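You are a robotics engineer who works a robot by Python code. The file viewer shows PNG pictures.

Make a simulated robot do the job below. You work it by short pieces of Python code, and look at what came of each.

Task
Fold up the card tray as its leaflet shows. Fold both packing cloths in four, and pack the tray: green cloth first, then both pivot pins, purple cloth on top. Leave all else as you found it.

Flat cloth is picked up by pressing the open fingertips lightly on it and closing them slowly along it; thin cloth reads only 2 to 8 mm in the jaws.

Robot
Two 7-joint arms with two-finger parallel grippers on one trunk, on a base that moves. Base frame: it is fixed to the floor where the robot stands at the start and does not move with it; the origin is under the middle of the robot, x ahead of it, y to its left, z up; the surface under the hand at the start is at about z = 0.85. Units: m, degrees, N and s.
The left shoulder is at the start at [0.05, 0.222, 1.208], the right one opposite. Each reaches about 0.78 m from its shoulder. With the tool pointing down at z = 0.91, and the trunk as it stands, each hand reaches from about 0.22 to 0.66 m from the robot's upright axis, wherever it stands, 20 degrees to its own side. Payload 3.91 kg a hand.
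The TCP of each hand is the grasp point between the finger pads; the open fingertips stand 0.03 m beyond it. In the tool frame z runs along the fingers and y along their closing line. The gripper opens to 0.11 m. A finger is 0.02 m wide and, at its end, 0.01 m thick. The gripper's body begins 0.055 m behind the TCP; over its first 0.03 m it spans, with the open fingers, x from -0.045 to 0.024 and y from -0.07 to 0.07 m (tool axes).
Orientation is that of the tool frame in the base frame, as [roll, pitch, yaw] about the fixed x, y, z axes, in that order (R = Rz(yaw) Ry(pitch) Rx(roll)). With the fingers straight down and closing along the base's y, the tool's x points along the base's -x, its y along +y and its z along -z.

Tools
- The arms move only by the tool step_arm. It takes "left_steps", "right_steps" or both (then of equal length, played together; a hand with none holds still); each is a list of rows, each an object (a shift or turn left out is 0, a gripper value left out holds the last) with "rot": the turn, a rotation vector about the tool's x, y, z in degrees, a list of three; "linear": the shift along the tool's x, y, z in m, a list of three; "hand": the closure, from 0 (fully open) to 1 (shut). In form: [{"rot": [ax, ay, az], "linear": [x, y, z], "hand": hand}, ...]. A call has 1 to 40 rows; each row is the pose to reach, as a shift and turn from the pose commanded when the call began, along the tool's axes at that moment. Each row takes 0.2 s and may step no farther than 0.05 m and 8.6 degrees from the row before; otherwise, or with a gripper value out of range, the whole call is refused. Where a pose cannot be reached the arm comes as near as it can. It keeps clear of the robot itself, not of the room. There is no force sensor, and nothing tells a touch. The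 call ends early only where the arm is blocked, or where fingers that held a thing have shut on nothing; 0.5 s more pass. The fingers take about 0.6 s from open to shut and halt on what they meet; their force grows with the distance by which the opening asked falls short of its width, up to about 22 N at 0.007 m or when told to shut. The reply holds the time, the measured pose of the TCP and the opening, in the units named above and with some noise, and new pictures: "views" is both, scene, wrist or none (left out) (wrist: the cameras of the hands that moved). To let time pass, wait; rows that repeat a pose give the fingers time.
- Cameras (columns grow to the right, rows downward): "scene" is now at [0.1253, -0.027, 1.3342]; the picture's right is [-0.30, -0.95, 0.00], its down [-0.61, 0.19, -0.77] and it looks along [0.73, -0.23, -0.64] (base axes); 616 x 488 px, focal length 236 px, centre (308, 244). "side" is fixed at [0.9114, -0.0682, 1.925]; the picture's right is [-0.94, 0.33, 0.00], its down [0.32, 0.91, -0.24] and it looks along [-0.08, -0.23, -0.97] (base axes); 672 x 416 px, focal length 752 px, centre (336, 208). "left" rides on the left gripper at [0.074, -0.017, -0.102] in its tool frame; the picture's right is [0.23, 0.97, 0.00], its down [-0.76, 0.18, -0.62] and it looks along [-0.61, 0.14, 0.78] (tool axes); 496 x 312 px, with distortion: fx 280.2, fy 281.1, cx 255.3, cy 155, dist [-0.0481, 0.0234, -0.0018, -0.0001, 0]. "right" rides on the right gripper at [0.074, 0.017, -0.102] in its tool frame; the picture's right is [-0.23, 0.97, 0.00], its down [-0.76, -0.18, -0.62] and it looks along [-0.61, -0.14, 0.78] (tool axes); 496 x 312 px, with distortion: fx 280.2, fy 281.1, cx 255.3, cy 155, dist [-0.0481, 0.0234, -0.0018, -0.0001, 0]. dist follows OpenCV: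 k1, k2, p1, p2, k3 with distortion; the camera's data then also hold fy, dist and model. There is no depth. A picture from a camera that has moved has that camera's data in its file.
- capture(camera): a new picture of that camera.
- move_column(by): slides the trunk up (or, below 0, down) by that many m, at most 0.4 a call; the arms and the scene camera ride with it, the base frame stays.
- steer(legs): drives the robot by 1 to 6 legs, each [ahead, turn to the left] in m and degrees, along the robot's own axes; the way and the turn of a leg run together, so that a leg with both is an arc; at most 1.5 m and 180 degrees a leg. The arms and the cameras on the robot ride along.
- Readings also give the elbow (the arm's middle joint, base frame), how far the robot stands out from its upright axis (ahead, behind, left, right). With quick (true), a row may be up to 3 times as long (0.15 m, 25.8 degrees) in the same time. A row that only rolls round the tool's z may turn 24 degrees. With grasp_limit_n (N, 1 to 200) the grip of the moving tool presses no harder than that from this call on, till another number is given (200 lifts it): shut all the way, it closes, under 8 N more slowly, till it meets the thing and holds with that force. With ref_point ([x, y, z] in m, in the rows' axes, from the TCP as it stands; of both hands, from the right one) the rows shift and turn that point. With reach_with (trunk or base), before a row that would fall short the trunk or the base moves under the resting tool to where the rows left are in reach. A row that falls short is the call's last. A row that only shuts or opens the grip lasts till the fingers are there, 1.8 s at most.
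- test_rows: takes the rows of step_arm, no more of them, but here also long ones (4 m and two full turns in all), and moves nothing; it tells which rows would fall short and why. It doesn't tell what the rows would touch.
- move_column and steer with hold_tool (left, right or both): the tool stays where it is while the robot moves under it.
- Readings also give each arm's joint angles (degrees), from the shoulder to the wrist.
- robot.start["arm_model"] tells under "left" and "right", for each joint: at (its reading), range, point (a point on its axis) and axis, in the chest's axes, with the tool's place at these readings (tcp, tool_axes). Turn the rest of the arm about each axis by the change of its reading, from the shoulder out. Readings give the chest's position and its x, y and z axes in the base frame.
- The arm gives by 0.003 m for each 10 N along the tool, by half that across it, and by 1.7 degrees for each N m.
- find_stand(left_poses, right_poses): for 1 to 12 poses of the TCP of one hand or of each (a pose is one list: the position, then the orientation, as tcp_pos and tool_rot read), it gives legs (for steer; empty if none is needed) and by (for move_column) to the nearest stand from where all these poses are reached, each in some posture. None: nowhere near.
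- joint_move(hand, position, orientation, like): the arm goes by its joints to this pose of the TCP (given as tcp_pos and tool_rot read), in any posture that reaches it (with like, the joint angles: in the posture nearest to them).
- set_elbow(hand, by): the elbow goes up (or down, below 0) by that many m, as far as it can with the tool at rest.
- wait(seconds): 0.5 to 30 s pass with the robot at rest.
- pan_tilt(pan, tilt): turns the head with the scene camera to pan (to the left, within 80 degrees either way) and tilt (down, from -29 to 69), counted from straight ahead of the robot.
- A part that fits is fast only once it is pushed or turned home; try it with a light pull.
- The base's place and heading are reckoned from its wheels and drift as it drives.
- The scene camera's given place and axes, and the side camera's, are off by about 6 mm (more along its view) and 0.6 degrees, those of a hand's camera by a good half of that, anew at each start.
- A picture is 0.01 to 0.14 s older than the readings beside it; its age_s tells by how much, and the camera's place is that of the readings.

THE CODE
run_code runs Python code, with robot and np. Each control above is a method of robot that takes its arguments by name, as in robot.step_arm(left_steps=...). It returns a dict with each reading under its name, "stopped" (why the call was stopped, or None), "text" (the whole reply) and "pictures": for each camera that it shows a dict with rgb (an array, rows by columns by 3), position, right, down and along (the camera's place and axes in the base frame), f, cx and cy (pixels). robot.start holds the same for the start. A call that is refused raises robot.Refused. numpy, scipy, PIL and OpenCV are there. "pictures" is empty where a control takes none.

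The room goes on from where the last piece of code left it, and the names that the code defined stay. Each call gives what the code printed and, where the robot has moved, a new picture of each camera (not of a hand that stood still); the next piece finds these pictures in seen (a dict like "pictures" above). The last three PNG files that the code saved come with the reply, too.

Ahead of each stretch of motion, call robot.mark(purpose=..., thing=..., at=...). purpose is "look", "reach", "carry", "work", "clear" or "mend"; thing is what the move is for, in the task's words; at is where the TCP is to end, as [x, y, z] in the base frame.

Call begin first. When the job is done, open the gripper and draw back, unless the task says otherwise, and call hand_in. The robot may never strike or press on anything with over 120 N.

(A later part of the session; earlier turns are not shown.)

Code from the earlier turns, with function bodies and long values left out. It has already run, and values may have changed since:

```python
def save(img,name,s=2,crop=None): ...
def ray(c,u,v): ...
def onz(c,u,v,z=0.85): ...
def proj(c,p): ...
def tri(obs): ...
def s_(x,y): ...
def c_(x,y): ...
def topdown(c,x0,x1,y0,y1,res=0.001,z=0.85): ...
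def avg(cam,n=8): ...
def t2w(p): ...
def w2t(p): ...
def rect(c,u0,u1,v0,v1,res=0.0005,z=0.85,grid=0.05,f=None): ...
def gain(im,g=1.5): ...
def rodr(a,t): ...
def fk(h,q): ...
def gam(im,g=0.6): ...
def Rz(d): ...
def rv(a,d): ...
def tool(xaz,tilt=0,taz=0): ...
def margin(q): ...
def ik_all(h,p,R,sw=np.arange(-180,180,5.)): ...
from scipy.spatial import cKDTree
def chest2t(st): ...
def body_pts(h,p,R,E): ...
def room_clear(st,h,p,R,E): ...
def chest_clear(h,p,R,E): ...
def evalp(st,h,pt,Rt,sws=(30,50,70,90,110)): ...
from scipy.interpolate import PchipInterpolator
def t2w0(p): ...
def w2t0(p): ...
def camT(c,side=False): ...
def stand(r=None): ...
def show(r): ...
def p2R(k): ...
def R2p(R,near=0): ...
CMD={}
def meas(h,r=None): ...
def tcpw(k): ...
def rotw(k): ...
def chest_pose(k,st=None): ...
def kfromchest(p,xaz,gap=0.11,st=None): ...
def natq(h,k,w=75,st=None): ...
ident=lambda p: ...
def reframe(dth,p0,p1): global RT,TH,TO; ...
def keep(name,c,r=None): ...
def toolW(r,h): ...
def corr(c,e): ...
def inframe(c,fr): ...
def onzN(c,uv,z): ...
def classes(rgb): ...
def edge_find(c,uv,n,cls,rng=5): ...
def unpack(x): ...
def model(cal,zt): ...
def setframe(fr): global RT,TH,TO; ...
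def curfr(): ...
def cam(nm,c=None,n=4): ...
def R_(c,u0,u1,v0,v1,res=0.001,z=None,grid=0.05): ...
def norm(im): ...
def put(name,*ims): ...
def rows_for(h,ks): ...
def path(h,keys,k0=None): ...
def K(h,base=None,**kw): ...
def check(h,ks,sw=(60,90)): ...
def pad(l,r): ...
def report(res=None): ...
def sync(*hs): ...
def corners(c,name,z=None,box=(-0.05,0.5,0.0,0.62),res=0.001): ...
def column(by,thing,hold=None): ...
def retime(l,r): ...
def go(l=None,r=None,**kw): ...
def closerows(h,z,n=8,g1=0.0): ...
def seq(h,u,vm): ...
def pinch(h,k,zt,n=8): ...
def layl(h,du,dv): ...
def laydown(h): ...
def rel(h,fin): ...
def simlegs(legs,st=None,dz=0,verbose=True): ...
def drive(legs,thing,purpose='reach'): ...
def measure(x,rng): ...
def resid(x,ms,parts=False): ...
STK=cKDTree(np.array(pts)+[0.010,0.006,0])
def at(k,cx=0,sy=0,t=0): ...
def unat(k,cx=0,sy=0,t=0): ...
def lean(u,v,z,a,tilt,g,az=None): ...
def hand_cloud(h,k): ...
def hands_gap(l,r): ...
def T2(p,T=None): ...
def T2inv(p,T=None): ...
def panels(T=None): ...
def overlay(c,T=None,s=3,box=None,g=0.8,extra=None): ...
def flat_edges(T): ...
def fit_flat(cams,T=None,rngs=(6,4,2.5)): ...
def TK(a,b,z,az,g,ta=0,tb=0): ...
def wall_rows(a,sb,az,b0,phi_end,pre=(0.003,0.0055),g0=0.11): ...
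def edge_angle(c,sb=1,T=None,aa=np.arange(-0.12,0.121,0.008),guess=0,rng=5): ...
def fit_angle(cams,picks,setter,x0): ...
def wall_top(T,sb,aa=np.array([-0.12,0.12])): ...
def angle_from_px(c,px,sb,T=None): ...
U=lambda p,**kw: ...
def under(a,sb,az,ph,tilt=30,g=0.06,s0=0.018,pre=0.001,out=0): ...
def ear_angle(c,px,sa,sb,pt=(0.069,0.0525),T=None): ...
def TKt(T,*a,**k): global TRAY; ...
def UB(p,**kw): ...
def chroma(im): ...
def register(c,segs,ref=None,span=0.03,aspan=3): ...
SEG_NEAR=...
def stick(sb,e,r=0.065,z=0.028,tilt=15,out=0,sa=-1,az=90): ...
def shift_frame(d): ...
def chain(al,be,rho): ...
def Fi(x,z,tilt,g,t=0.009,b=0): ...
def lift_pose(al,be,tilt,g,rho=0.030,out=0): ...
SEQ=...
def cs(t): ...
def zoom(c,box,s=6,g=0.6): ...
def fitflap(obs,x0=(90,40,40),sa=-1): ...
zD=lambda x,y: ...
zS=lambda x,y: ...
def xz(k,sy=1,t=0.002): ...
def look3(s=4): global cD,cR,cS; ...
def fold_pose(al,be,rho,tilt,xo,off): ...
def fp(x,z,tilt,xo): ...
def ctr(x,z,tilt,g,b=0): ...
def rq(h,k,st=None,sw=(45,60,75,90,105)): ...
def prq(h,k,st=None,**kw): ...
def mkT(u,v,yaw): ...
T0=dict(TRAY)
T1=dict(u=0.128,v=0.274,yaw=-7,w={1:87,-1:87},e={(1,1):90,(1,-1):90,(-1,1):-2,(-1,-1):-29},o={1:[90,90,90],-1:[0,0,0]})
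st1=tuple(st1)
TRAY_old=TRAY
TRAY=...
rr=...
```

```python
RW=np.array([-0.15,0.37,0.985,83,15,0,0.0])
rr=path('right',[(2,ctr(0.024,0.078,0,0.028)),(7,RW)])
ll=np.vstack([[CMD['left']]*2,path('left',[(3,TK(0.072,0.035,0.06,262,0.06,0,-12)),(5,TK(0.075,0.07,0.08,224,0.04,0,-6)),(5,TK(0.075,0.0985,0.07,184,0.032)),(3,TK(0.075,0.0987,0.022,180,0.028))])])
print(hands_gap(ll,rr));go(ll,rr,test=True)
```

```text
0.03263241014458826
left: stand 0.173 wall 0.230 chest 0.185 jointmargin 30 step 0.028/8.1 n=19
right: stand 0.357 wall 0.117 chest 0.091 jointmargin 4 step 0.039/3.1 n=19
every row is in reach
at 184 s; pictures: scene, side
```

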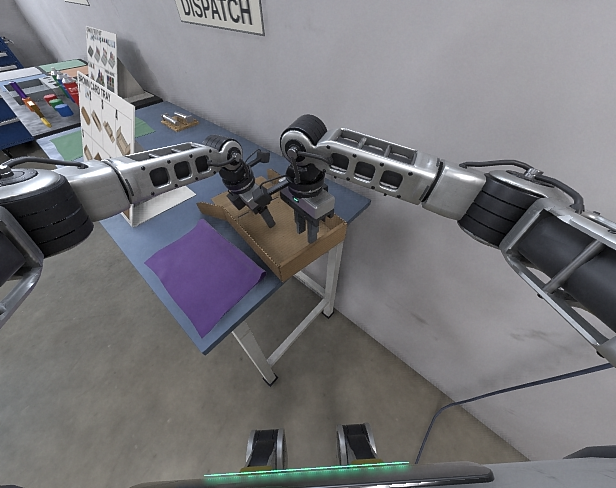

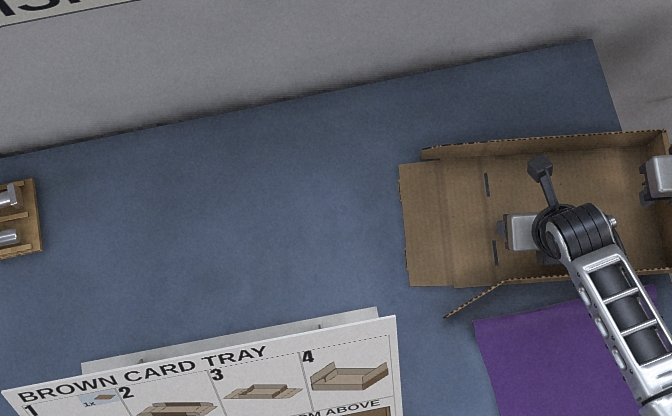

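```python
RW=np.array([-0.115,0.32,0.975,84,10,0,0.0])
rr=path('right',[(2,ctr(0.024,0.078,0,0.028)),(6,RW)])
print(check('right',rr),hands_gap(ll,rr))
res=go(ll,rr,purpose=('reach','card tray'))
cS=cam('scene',n=6);cL=cam('left');cD=cam('side',n=6)
put('a.png',zoom(cD,(560,110,672,300),5));put('b.png',zoom(cS,(230,170,370,295),7));put('c.png',overlay(cL,s=2,box=(0,0,496,312)))
```

```text
right: stand 0.357 wall 0.118 chest 0.157 jointmargin 19 step 0.034/2.5 n=8 0.032623365928216616
  l [0.2052 0.3575 0.8725] [172.   -0.1   0.2] gap 0.0285 err mm [1.5 0.2 0.5] [ 0.3 -0.1  0.2] q [  83   25  -97   63  -91   78 -104]
  r [-0.1142  0.3199  0.9747] [84.1 10.2  0.2] gap 0.0 err mm [ 0.8 -0.1 -0.3] [0.1 0.2 0.2] q [  72   37  -70  125 -104   98  -46]
at 189 s; pictures: scene, right, left, side, a.png, b.png, c.png
```

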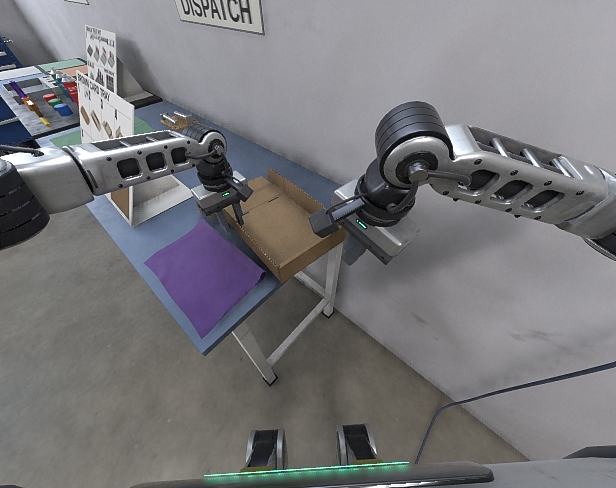

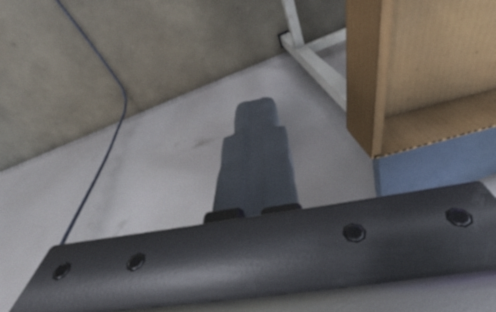

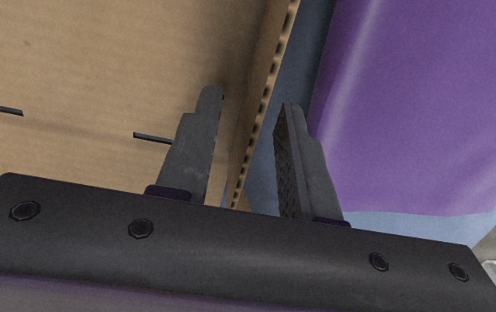

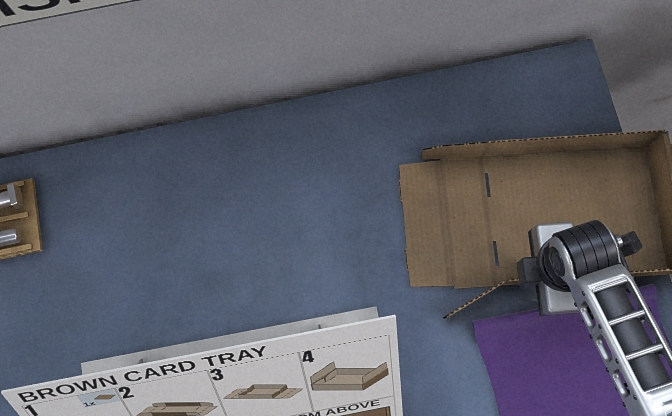

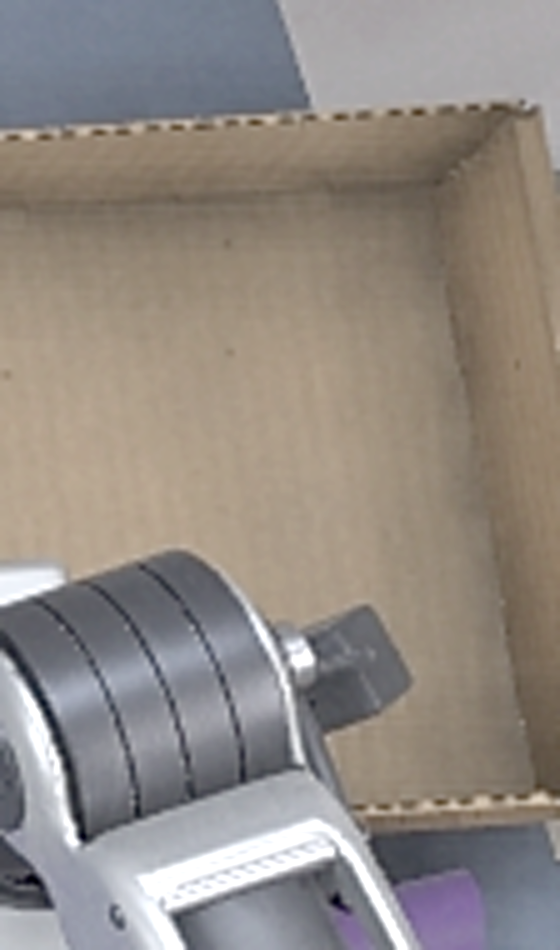

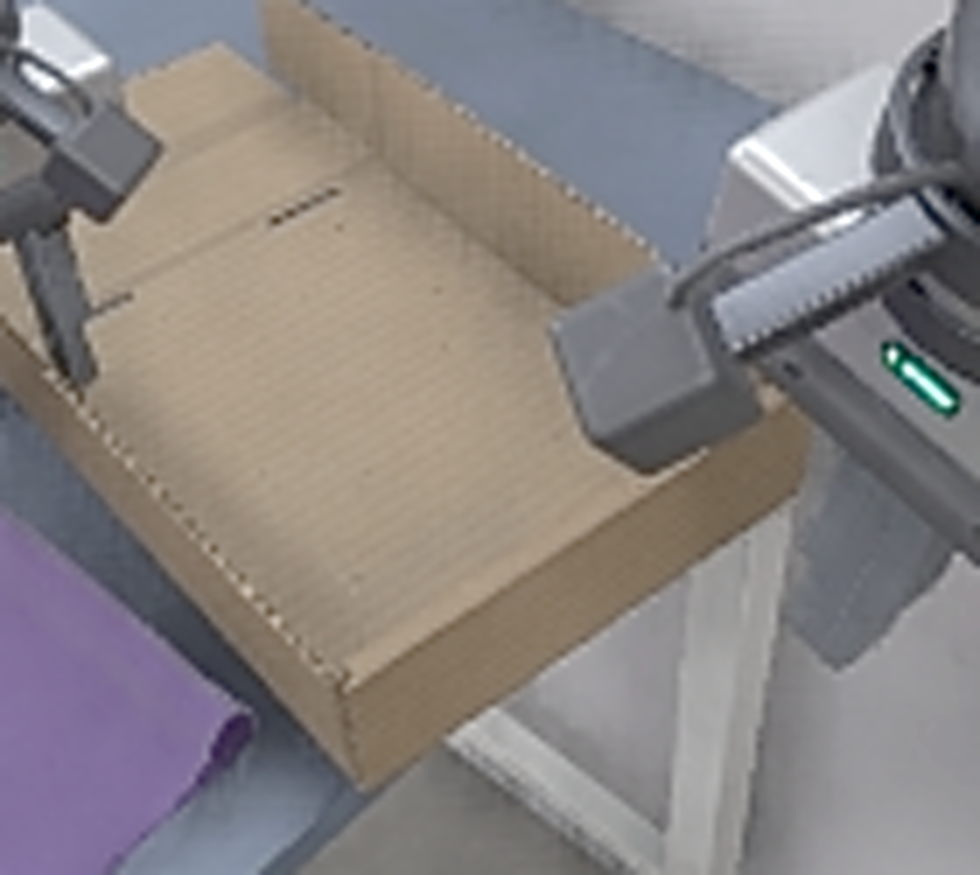

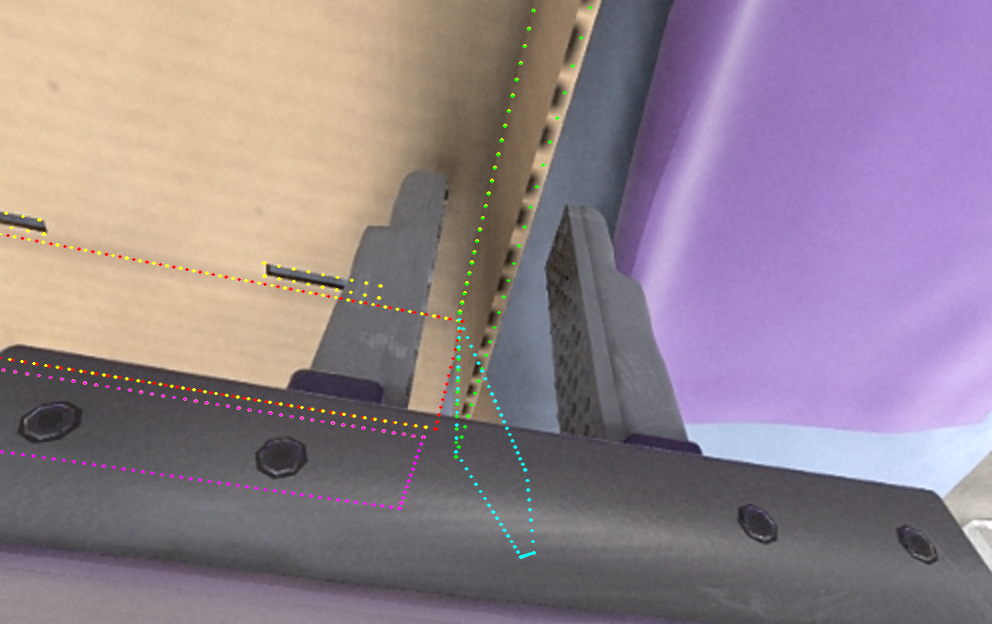

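```python
GA,GB=0.075,0.0977
def GP(T,z,g=0.0,sgn=1): return TKt(T,GA,GB,0.022+z,180,g,0,-3)
kc=GP(T0,0,0.0)
res=go(np.array([K('left',kc,g=0.014),kc,kc]),None,purpose=('reach','card tray'))
res=go(path('left',[(4,GP(T0,0.04))]),None,purpose=('carry','card tray'))
cS=cam('scene',n=6);cD=cam('side',n=6);cR=cam('right')
put('a.png',overlay(cS,s=4));put('b.png',overlay(cD,s=3))
```

```text
l [0.2041 0.3565 0.8722] [171.8  -0.3  -2.8] gap 0.0022 err mm [0.5 0.2 0.2] [0.1 0.1 0.2] q [  84   28  -99   67  -90   75 -103]
  r [-0.1142  0.3197  0.9757] [84.  10.2  0.1] gap 0.0 err mm [ 0.8 -0.3  0.7] [-0.   0.2  0.1] q [  72   36  -70  125 -103   98  -46]
  l [0.2044 0.3565 0.9126] [171.9  -0.4  -3.1] gap 0.0022 err mm [0.8 0.2 0.6] [ 0.2 -0.  -0.1] q [  88   29  -97   69  -88   79 -103]
  r [-0.1142  0.3199  0.9756] [84.  10.2  0.1] gap 0.0 err mm [ 0.8 -0.1  0.6] [-0.   0.2  0.1] q [  72   36  -70  125 -103   98  -46]
at 191 s; pictures: scene, left, side, a.png, b.png
```

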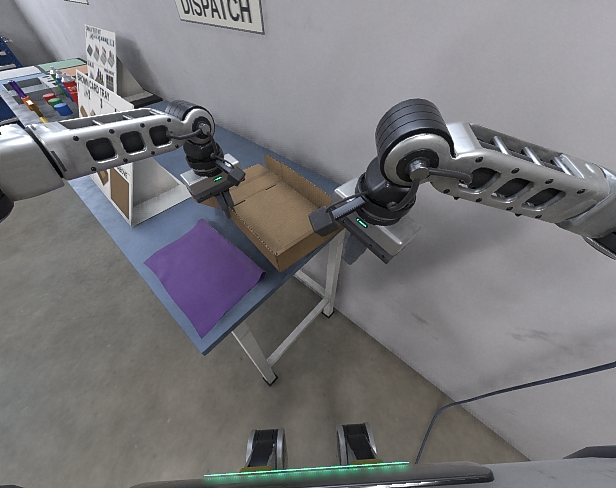

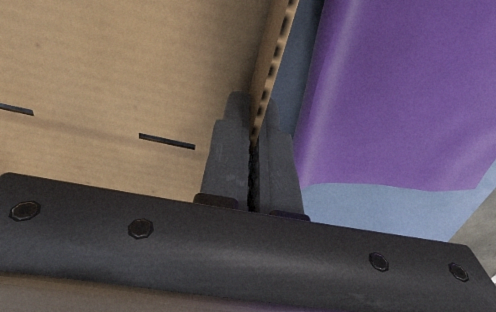

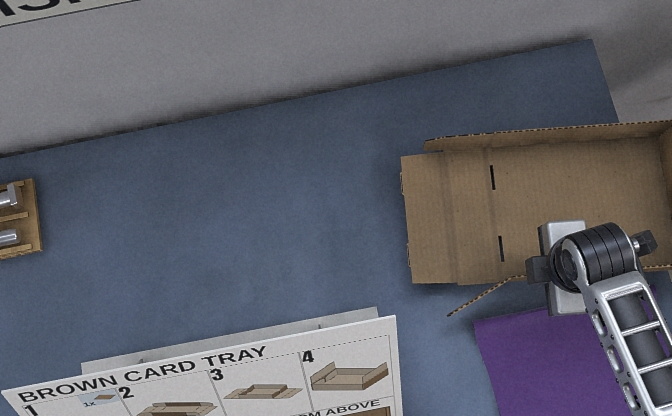

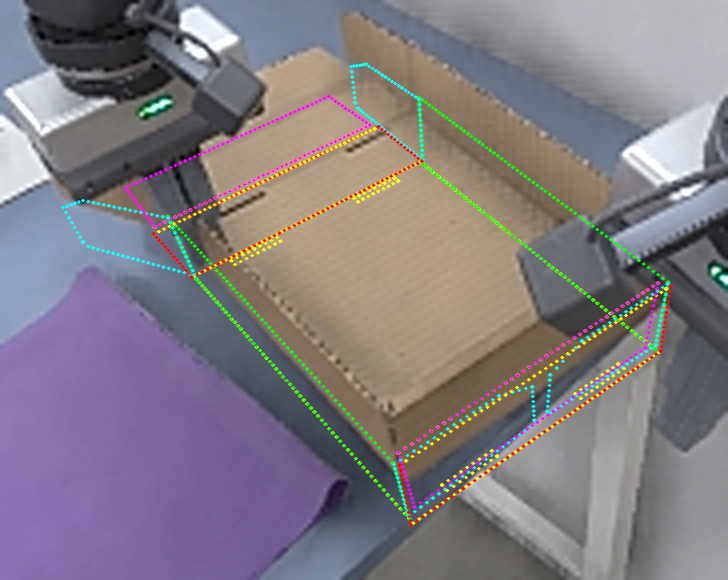

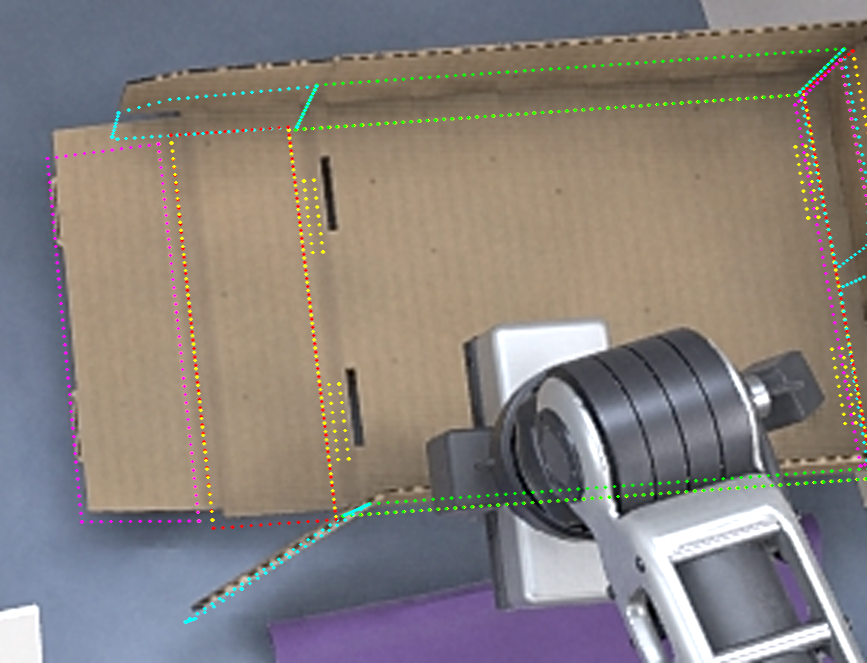

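```python
print(SEG_NEAR);REFa=cS
kL0=CMD['left'].copy()
res=drive([[0.02,-7]],'card tray','carry')
c=cam('scene',n=6)
segs=[((0.01,0.585),(0.5,0.585)),((0.01,0.40),(0.01,0.585)),((0.035,0.567),(0.305,0.567)),((0.035,0.42),(0.035,0.567)),((0.305,0.42),(0.305,0.567))]
x=register(c,segs,ref=REFa,span=0.012,aspan=1.5)
put('a.png',R_(REFa,-0.1,0.6,0,0.65,0.001,0.85,0.1),R_(c,-0.1,0.6,0,0.65,0.001,0.85,0.1))
print(CMD)
```

```text
[((0.009, 0.02), (0.009, 0.57)), ((0.02, 0.585), (0.27, 0.585)), ((0.045, 0.569), (0.28, 0.56)), ((0.034, 0.56), (0.043, 0.44)), ((0.297, 0.55), (0.301, 0.44)), ((0.43, 0.35), (0.431, 0.48)), ((0.44, 0.339), (0.8, 0.332)), ((0.03, 0.009), (0.3, 0.009))]
stand 0.177 wall 0.119 leg 0.385 top 0.307
None [ -0.295   0.62  -52.607   1.187]
register [-0.06  0.11 -0.01] score 0.209
{'left': array([  0.1801,   0.2809,   0.9128, 164.7898,  -0.7168,  -3.0177,   0.    ]), 'right': array([-0.1414,  0.2832,  0.9752, 76.9865, 10.1108, -1.0987,  0.    ])}
at 192 s; pictures: scene, right, left, side, a.png
```

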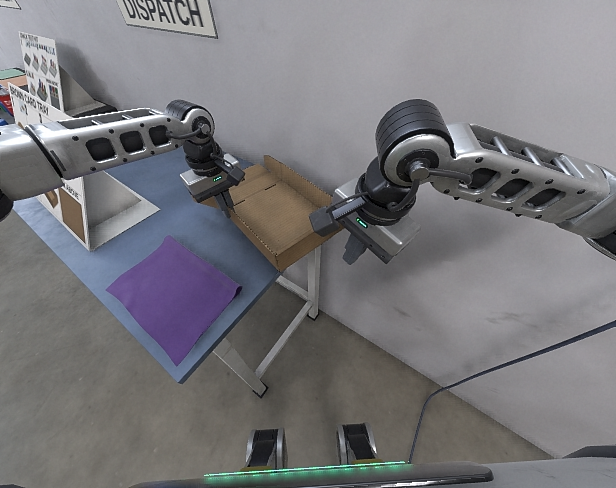

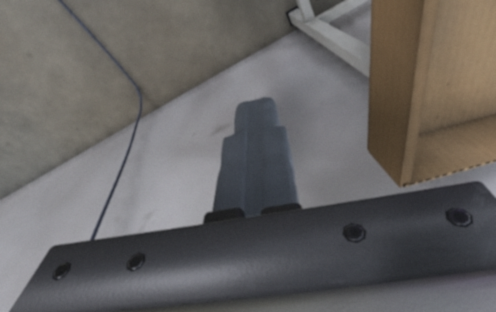

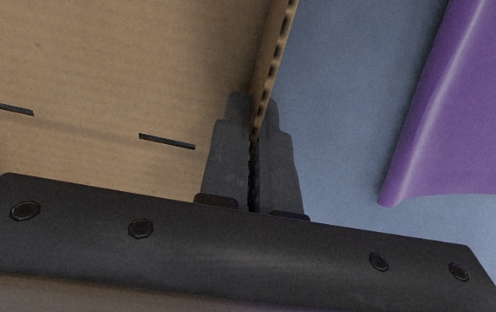

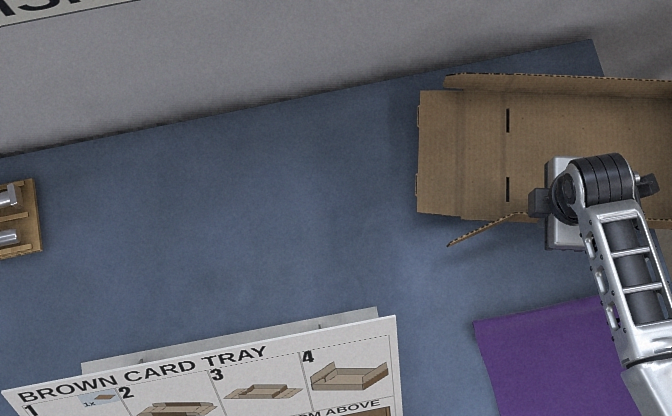

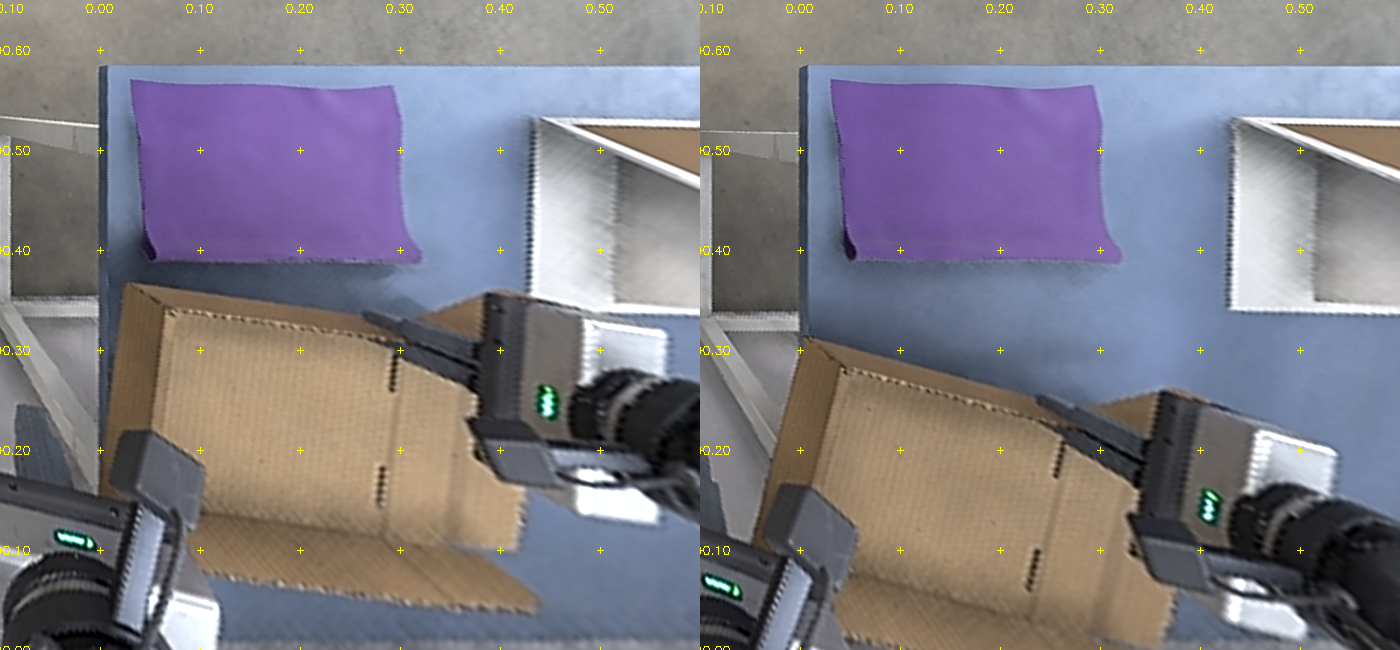

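```python
yaw=CMD['left'][3]-180;cen=CMD['left'][:2]-(Rz(yaw)@[GA,GB,0])[:2];print(yaw,cen)
keys=np.array([[0,cen[0],cen[1],yaw,0.04],[7,0.125,0.212,30,0.04],[14,0.15,0.21,82,0.04],[21,0.14,0.245,135,0.04],[27,0.129,0.272,170,0.03],[30,0.128,0.274,173,0.001]])
ts=np.r_[-1,keys[:,0],keys[-1,0]+1];Y=np.vstack([keys[:1,1:],keys[:,1:],keys[-1:,1:]]);P=PchipInterpolator(ts,Y)(np.arange(1,31))
Ts=[dict(T0,u=p[0],v=p[1],yaw=p[2]) for p in P];ll=np.array([GP(T,p[3]) for T,p in zip(Ts,P)])
rc=cKDTree(hand_cloud('right',CMD['right']));w=[]
for T,p in zip(Ts,P):
    Q=np.vstack([a+(b-a)*np.linspace(0,1,8)[:,None] for v in panels(T).values() for a,b in zip(v,np.roll(v,-1,0))])+[0,0,p[3]]
    inc=(Q[:,0]>0.03)&(Q[:,0]<0.32)&(Q[:,1]>0.39)
    w.append([Q[:,1].min(),STK.query(Q)[0].min(),rc.query(Q)[0].min(),Q[inc,2].min()-0.868 if inc.any() else 1])
print(np.round(np.min(w,0),3),hands_gap(ll,None));go(ll,None,test=True)
```

```text
-15.21017667576865 [0.0821 0.2063]
[0.05  0.132 0.054 0.018] 0.029319642474581197
left: stand 0.203 wall 0.122 chest 0.160 jointmargin 19 step 0.015/8.0 n=31
left hand would fall short: row 27, 28, 29, 30, 31 (row 27: joint 7 at its end (1 is at the shoulder); short by 0.002 m and 98.0 degrees; another posture of the arm reaches the last pose; with reach_with the robot looks for a place from which the rows are in reach)
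at 192 s; pictures: scene, side
```

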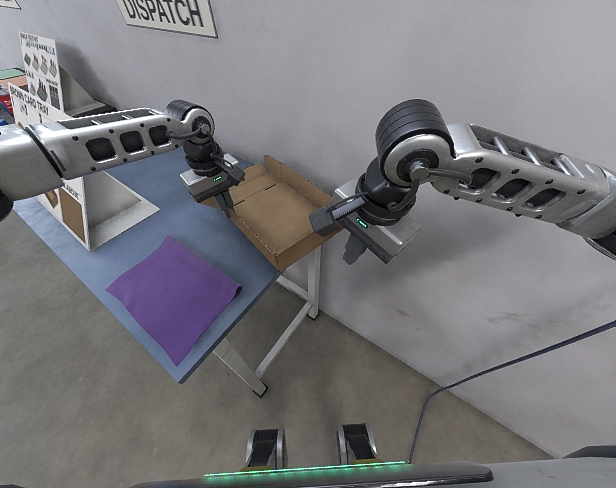

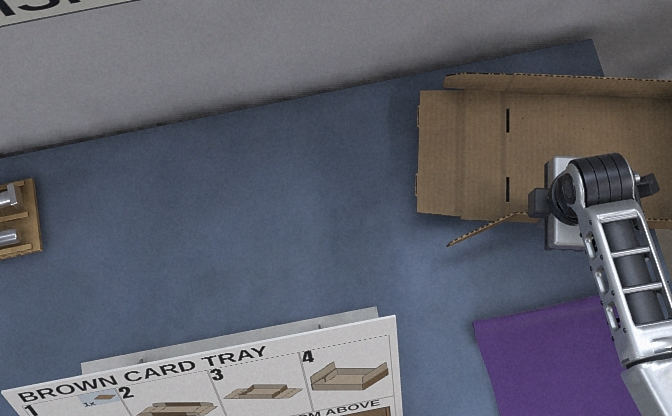

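```python
_rows_for=rows_for
def rows_for(h,ks):
    o=_rows_for(h,ks);prev=np.zeros(3)
    for r_ in o:
        v=np.array(r_['rot'],float);n=np.linalg.norm(v)
        if n>90:
            v2=v*(1-360/n)
            if np.linalg.norm(v2-prev)<np.linalg.norm(v-prev): v=v2
        r_['rot']=[float(x) for x in v];prev=v
    return o
print([np.round(x['rot'],1) for x in rows_for('left',ll)][-6:]);go(ll,None,test=True)
```

```text
[array([  -0.2,   -9.4, -177.4]), array([  -0.2,   -9.7, -182.2]), array([  -0.2,   -9.9, -184.9]), array([  -0.2,   -9.9, -186.4]), array([  -0.2,  -10. , -187.5]), array([  -0.2,  -10. , -187.9])]
left: stand 0.203 wall 0.122 chest 0.160 jointmargin 19 step 0.015/8.0 n=31
every row is in reach
at 192 s; pictures: scene, side
```

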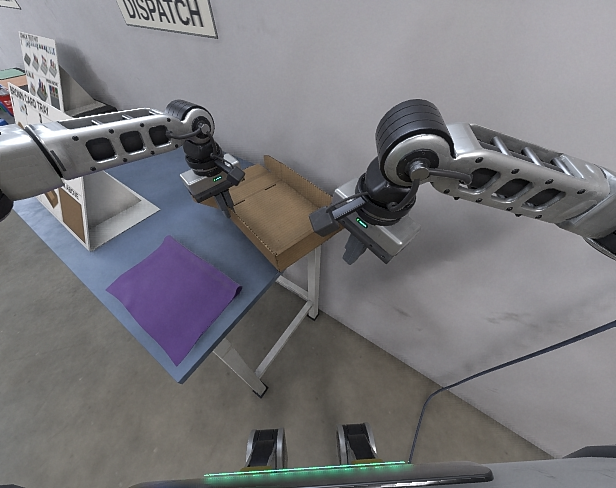

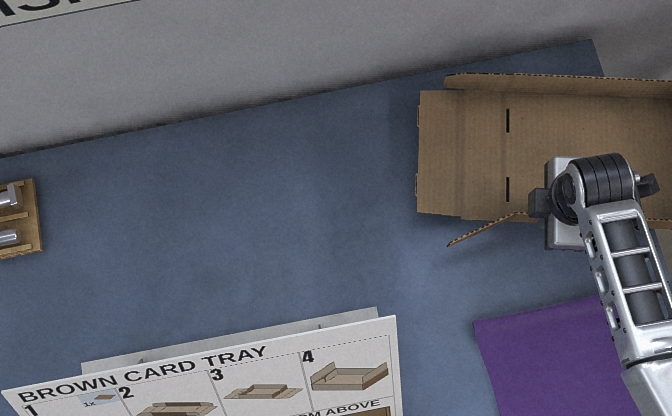

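```python
keys[-1,2]=0.271;keys[-2,2]=0.269
Y=np.vstack([keys[:1,1:],keys[:,1:],keys[-1:,1:]]);P=PchipInterpolator(ts,Y)(np.arange(1,31))
Ts=[dict(T0,u=p[0],v=p[1],yaw=p[2]) for p in P];ll=np.array([GP(T,p[3]) for T,p in zip(Ts,P)])
res=go(ll,None,purpose=('carry','card tray'))
T1['v']=0.271;TRAY=T1
cS=cam('scene',n=6);cD=cam('side',n=6);cR=cam('right')
put('a.png',overlay(cS,s=4));put('b.png',overlay(cD,s=3));put('c.png',overlay(cR,s=2,box=(0,0,496,312)))
```

```text
l [0.0413 0.1831 0.8731] [353.    0.4   3.1] gap 0.0022 err mm [-0.4 -0.1  0.1] [-0.   0.   0.1] q [ 81  -5 -95  38 -92  84  90]
  r [-0.1416  0.2826  0.9751] [77.  10.1 -1.1] gap 0.0 err mm [-0.2 -0.5 -0.1] [0. 0. 0.] q [  72   37  -70  125 -103   98  -46]
at 198 s; pictures: scene, left, side, a.png, b.png, c.png
```

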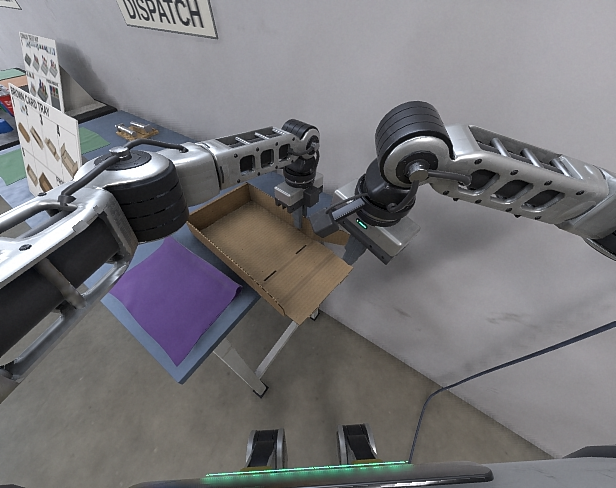

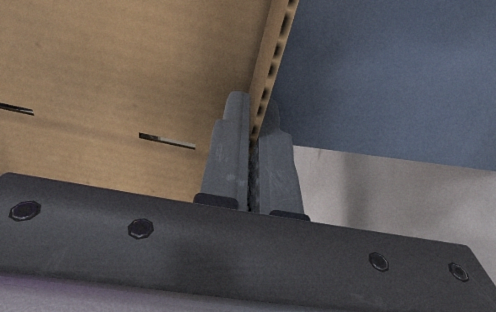

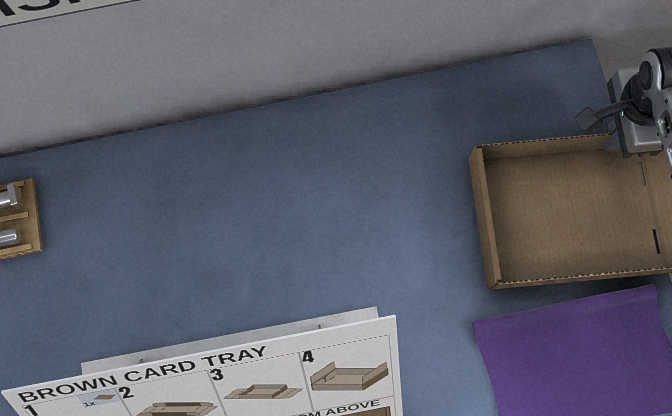

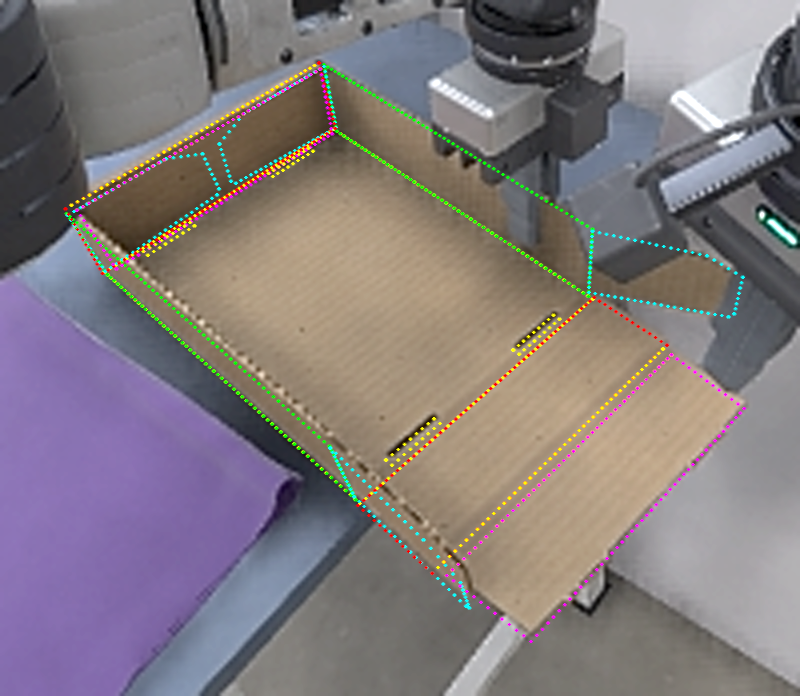

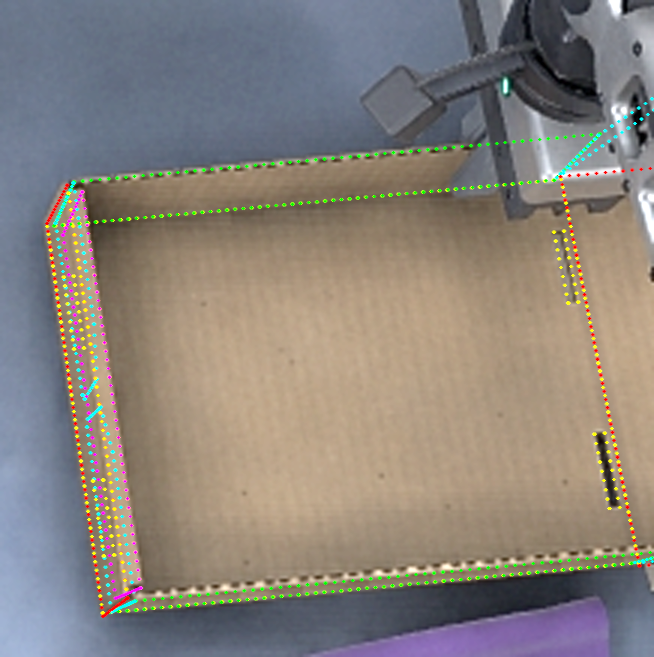

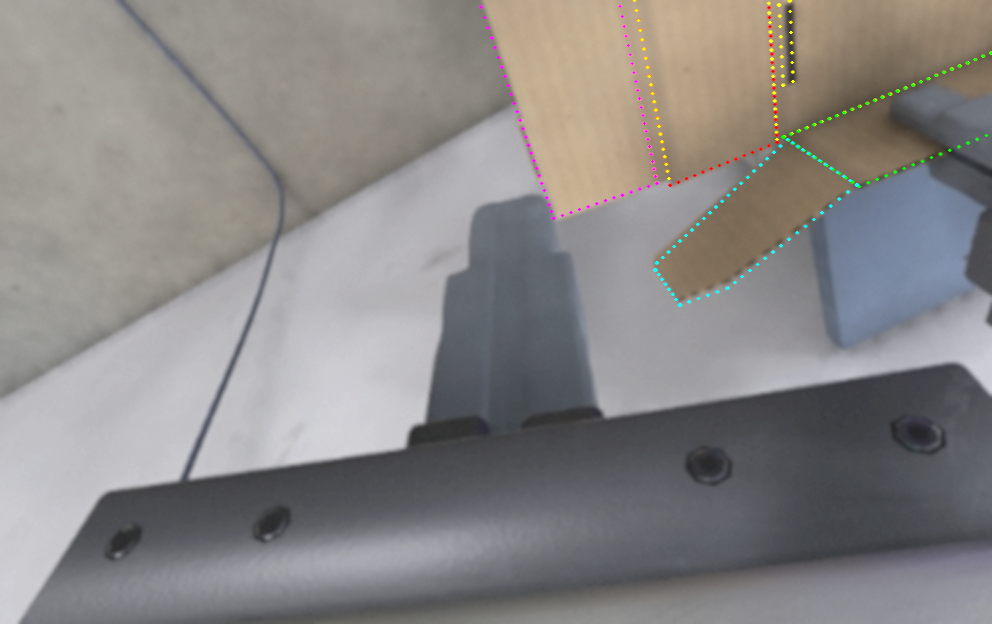

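```python
for a,b in[(0.064,0.025),(0.064,0.0),(0.066,-0.015)]:
    kl=TK(a,b,-0.0024,270,0.064,0,-15)
    print(a,b,[round(hands_gap(kl,stick(sb,161,tilt=t)),3) for sb in(1,-1) for t in(15,20)],hands_gap(kl,ctr(0.003,0.012,-3,0.01)));prq('left',kl)
for sb in(1,-1): prq('right',stick(sb,161,tilt=20))
print(CMD['left'][3]-TRAY['yaw'])
```

```text
0.064 0.025 [np.float64(0.024), np.float64(0.031), np.float64(0.057), np.float64(0.068)] 0.04500134258286004
   l [  0.195   0.288   0.848 263.   ] m51 sw90 q[ 75  38 -90  75 -98  63  -6] stand0.184 wall0.243 chest0.240
0.064 0.0 [np.float64(0.018), np.float64(0.026), np.float64(0.052), np.float64(0.056)] 0.04360620480580413
   l [  0.192   0.263   0.848 263.   ] m51 sw90 q[ 76  33 -90  69 -97  63  -8] stand0.189 wall0.218 chest0.231
0.066 -0.015 [np.float64(0.022), np.float64(0.03), np.float64(0.039), np.float64(0.045)] 0.04599812450086876
   l [  0.192   0.248   0.848 263.   ] m51 sw90 q[ 76  29 -91  64 -95  63  -9] stand0.192 wall0.203 chest0.225
   r [ 0.068  0.344  0.878 83.   ] m25 sw75 q[  70    2  -87   86 -122   75  -52] stand0.334 wall0.194 chest0.169
   r [ 0.053  0.215  0.878 83.   ] m35 sw90 q[  80   13  -95   76 -105   62  -69] stand0.389 wall0.154 chest0.198
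360.0
at 198 s; pictures: none, as the robot has not moved
```

```python
KLH=TK(0.064,0.025,-0.0024,270,0.064,0,-15)
ll=path('left',[(2,TK(-0.075,-0.0977,0.025,360,0.028,0,3)),(3,TK(-0.072,-0.094,0.076,352,0.034,0,2)),(9,TK(0.05,0.012,0.076,288,0.058,0,-11)),(3,TK(0.063,0.025,0.034,270,0.064,0,-15)),(3,KLH)])
rr=np.vstack([[CMD['right']]*9,path('right',[(7,stick(-1,-29,z=0.085,out=0.016)),(4,stick(-1,-29,out=0.012))])])
print(hands_gap(ll,rr));go(ll,rr,test=True)
res=go(ll,rr,purpose=('reach','card tray ears','r'))
cS=cam('scene',n=6);cD=cam('side',n=6);cR=cam('right')
put('a.png',overlay(cS,s=4));put('b.png',overlay(cD,s=3));put('c.png',overlay(cR,s=2,box=(0,0,496,312)))
```

```text
0.10246469375331144
left: stand 0.176 wall 0.119 chest 0.160 jointmargin 18 step 0.023/7.9 n=21
right: stand 0.501 wall 0.115 chest 0.157 jointmargin 19 step 0.034/1.5 n=21
every row is in reach
  l [0.1944 0.2873 0.8554] [263.   -1.8 -15.4] gap 0.0643 err mm [-0.2 -0.7  7.8] [ 0.   0.  -0.5] q [ 78  38 -94  76 -95  62  -6]
  r [-0.0592  0.1401  0.8778] [83.1 15.  -1.7] gap 0.0 err mm [-0.8  0.5 -0.2] [0.1 0.1 0.1] q [  66   31  -74   86 -112   77  -84]
at 203 s; pictures: scene, right, left, side, a.png, b.png, c.png
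```

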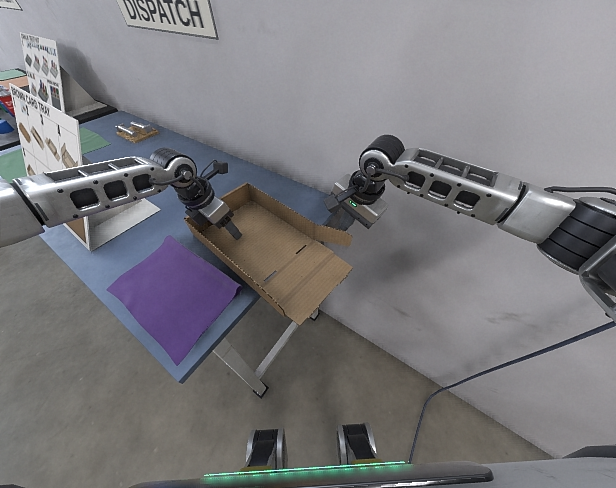

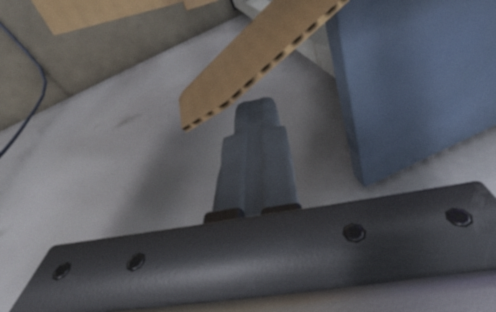

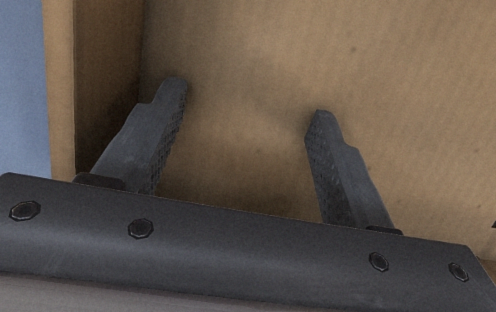

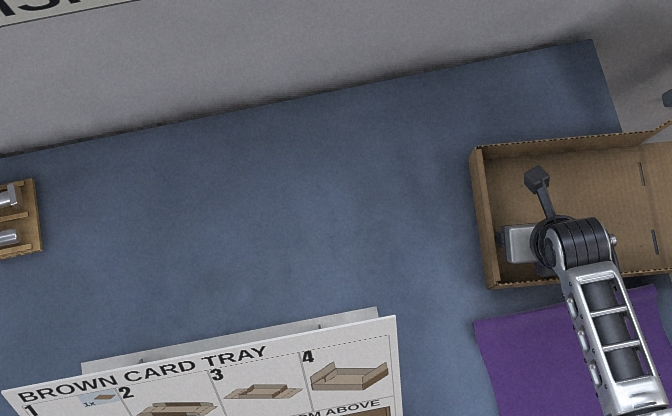

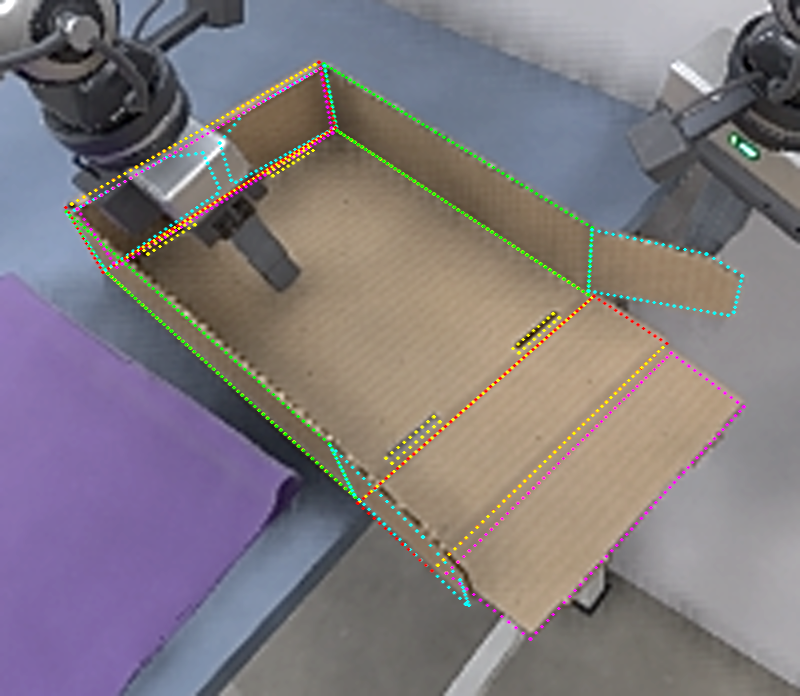

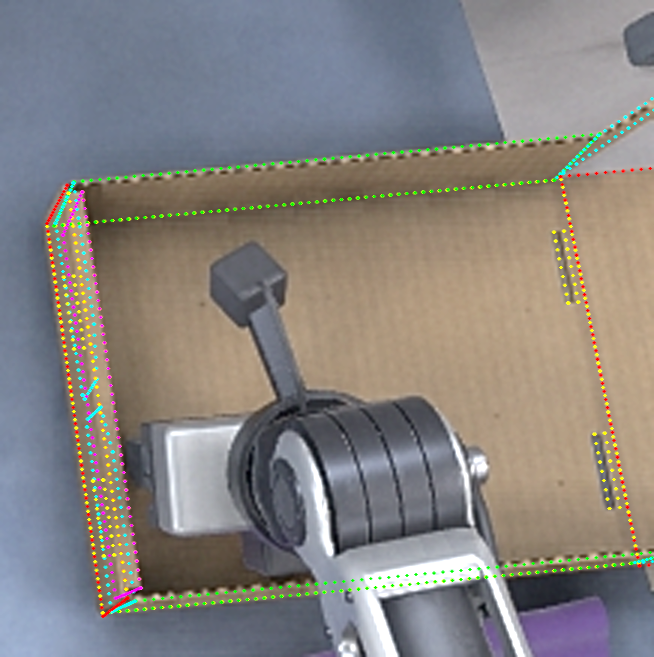

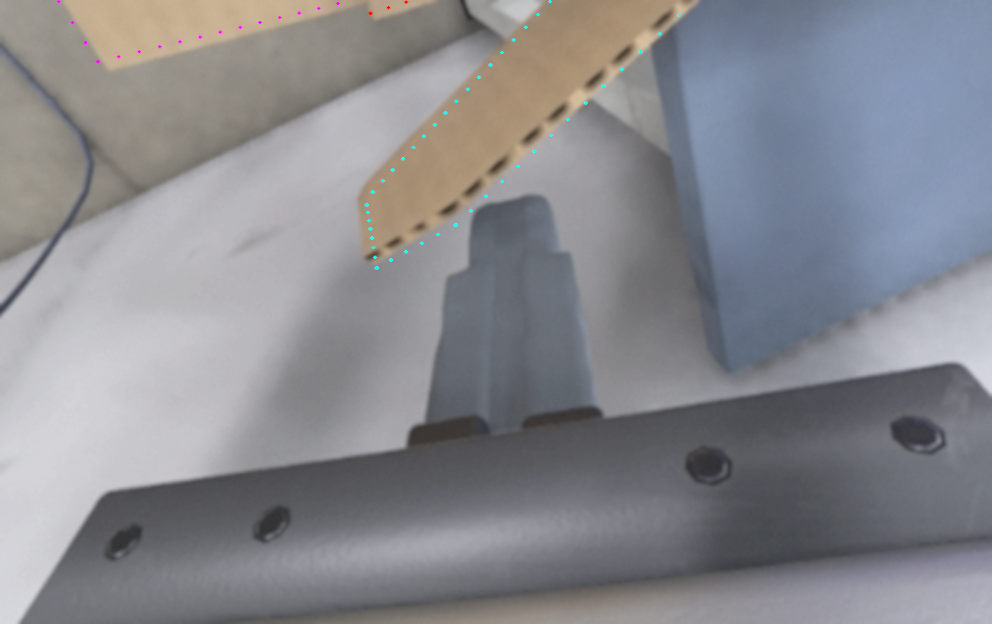

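```python
es=PchipInterpolator([-1,0,2,10,13,14],[-38,-38,-18,138,161,161])(np.arange(1,14))
rr=np.array([stick(-1,e) for e in es]+[stick(-1,161)]*10)
res=go(None,rr,purpose=('work','card tray ears'))
c1=cam('side');c2=cam('right')
rr=path('right',[(3,stick(-1,135,z=0.07,out=0.004)),(2,TK(-0.125,-0.01,0.09,90,0,15,0)),(5,stick(1,-2,z=0.08,out=0.013)),(3,stick(1,-2,out=0.010))])
print(check('right',rr))
res=go(None,rr,purpose=('reach','card tray ears'))
TRAY['e'][-1,-1]=90
cS=cam('scene',n=6);cD=cam('side',n=6);cR=cam('right')
put('a.png',overlay(cS,s=4));put('b.png',overlay(cD,s=3),overlay(c1,s=3));put('c.png',overlay(cR,s=2,box=(0,0,496,312)))
```

```text
l [0.1944 0.2872 0.8554] [263.   -1.8 -15.3] gap 0.0643 err mm [-0.1 -0.8  7.8] [ 0.   0.  -0.4] q [ 78  38 -94  76 -95  62  -6]
  r [0.0522 0.2146 0.8777] [83.1 15.  -1.7] gap 0.0 err mm [-0.5 -0.4 -0.3] [0.1 0.1 0.1] q [  69    8  -77   70 -116   78  -77]
right: stand 0.379 wall 0.142 chest 0.096 jointmargin 28 step 0.039/0.0 n=13
  l [0.1945 0.2871 0.8554] [263.   -1.8 -15.3] gap 0.0643 err mm [-0.1 -0.9  7.8] [ 0.   0.  -0.4] q [ 78  38 -93  76 -95  62  -6]
  r [-0.0452  0.4154  0.8789] [83.1 15.  -1.7] gap 0.0 err mm [-0.2  0.3  0.9] [0.1 0.1 0.1] q [  62    9  -86  113 -128   91  -36]
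at 212 s; pictures: scene, right, side, a.png, b.png, c.png
```

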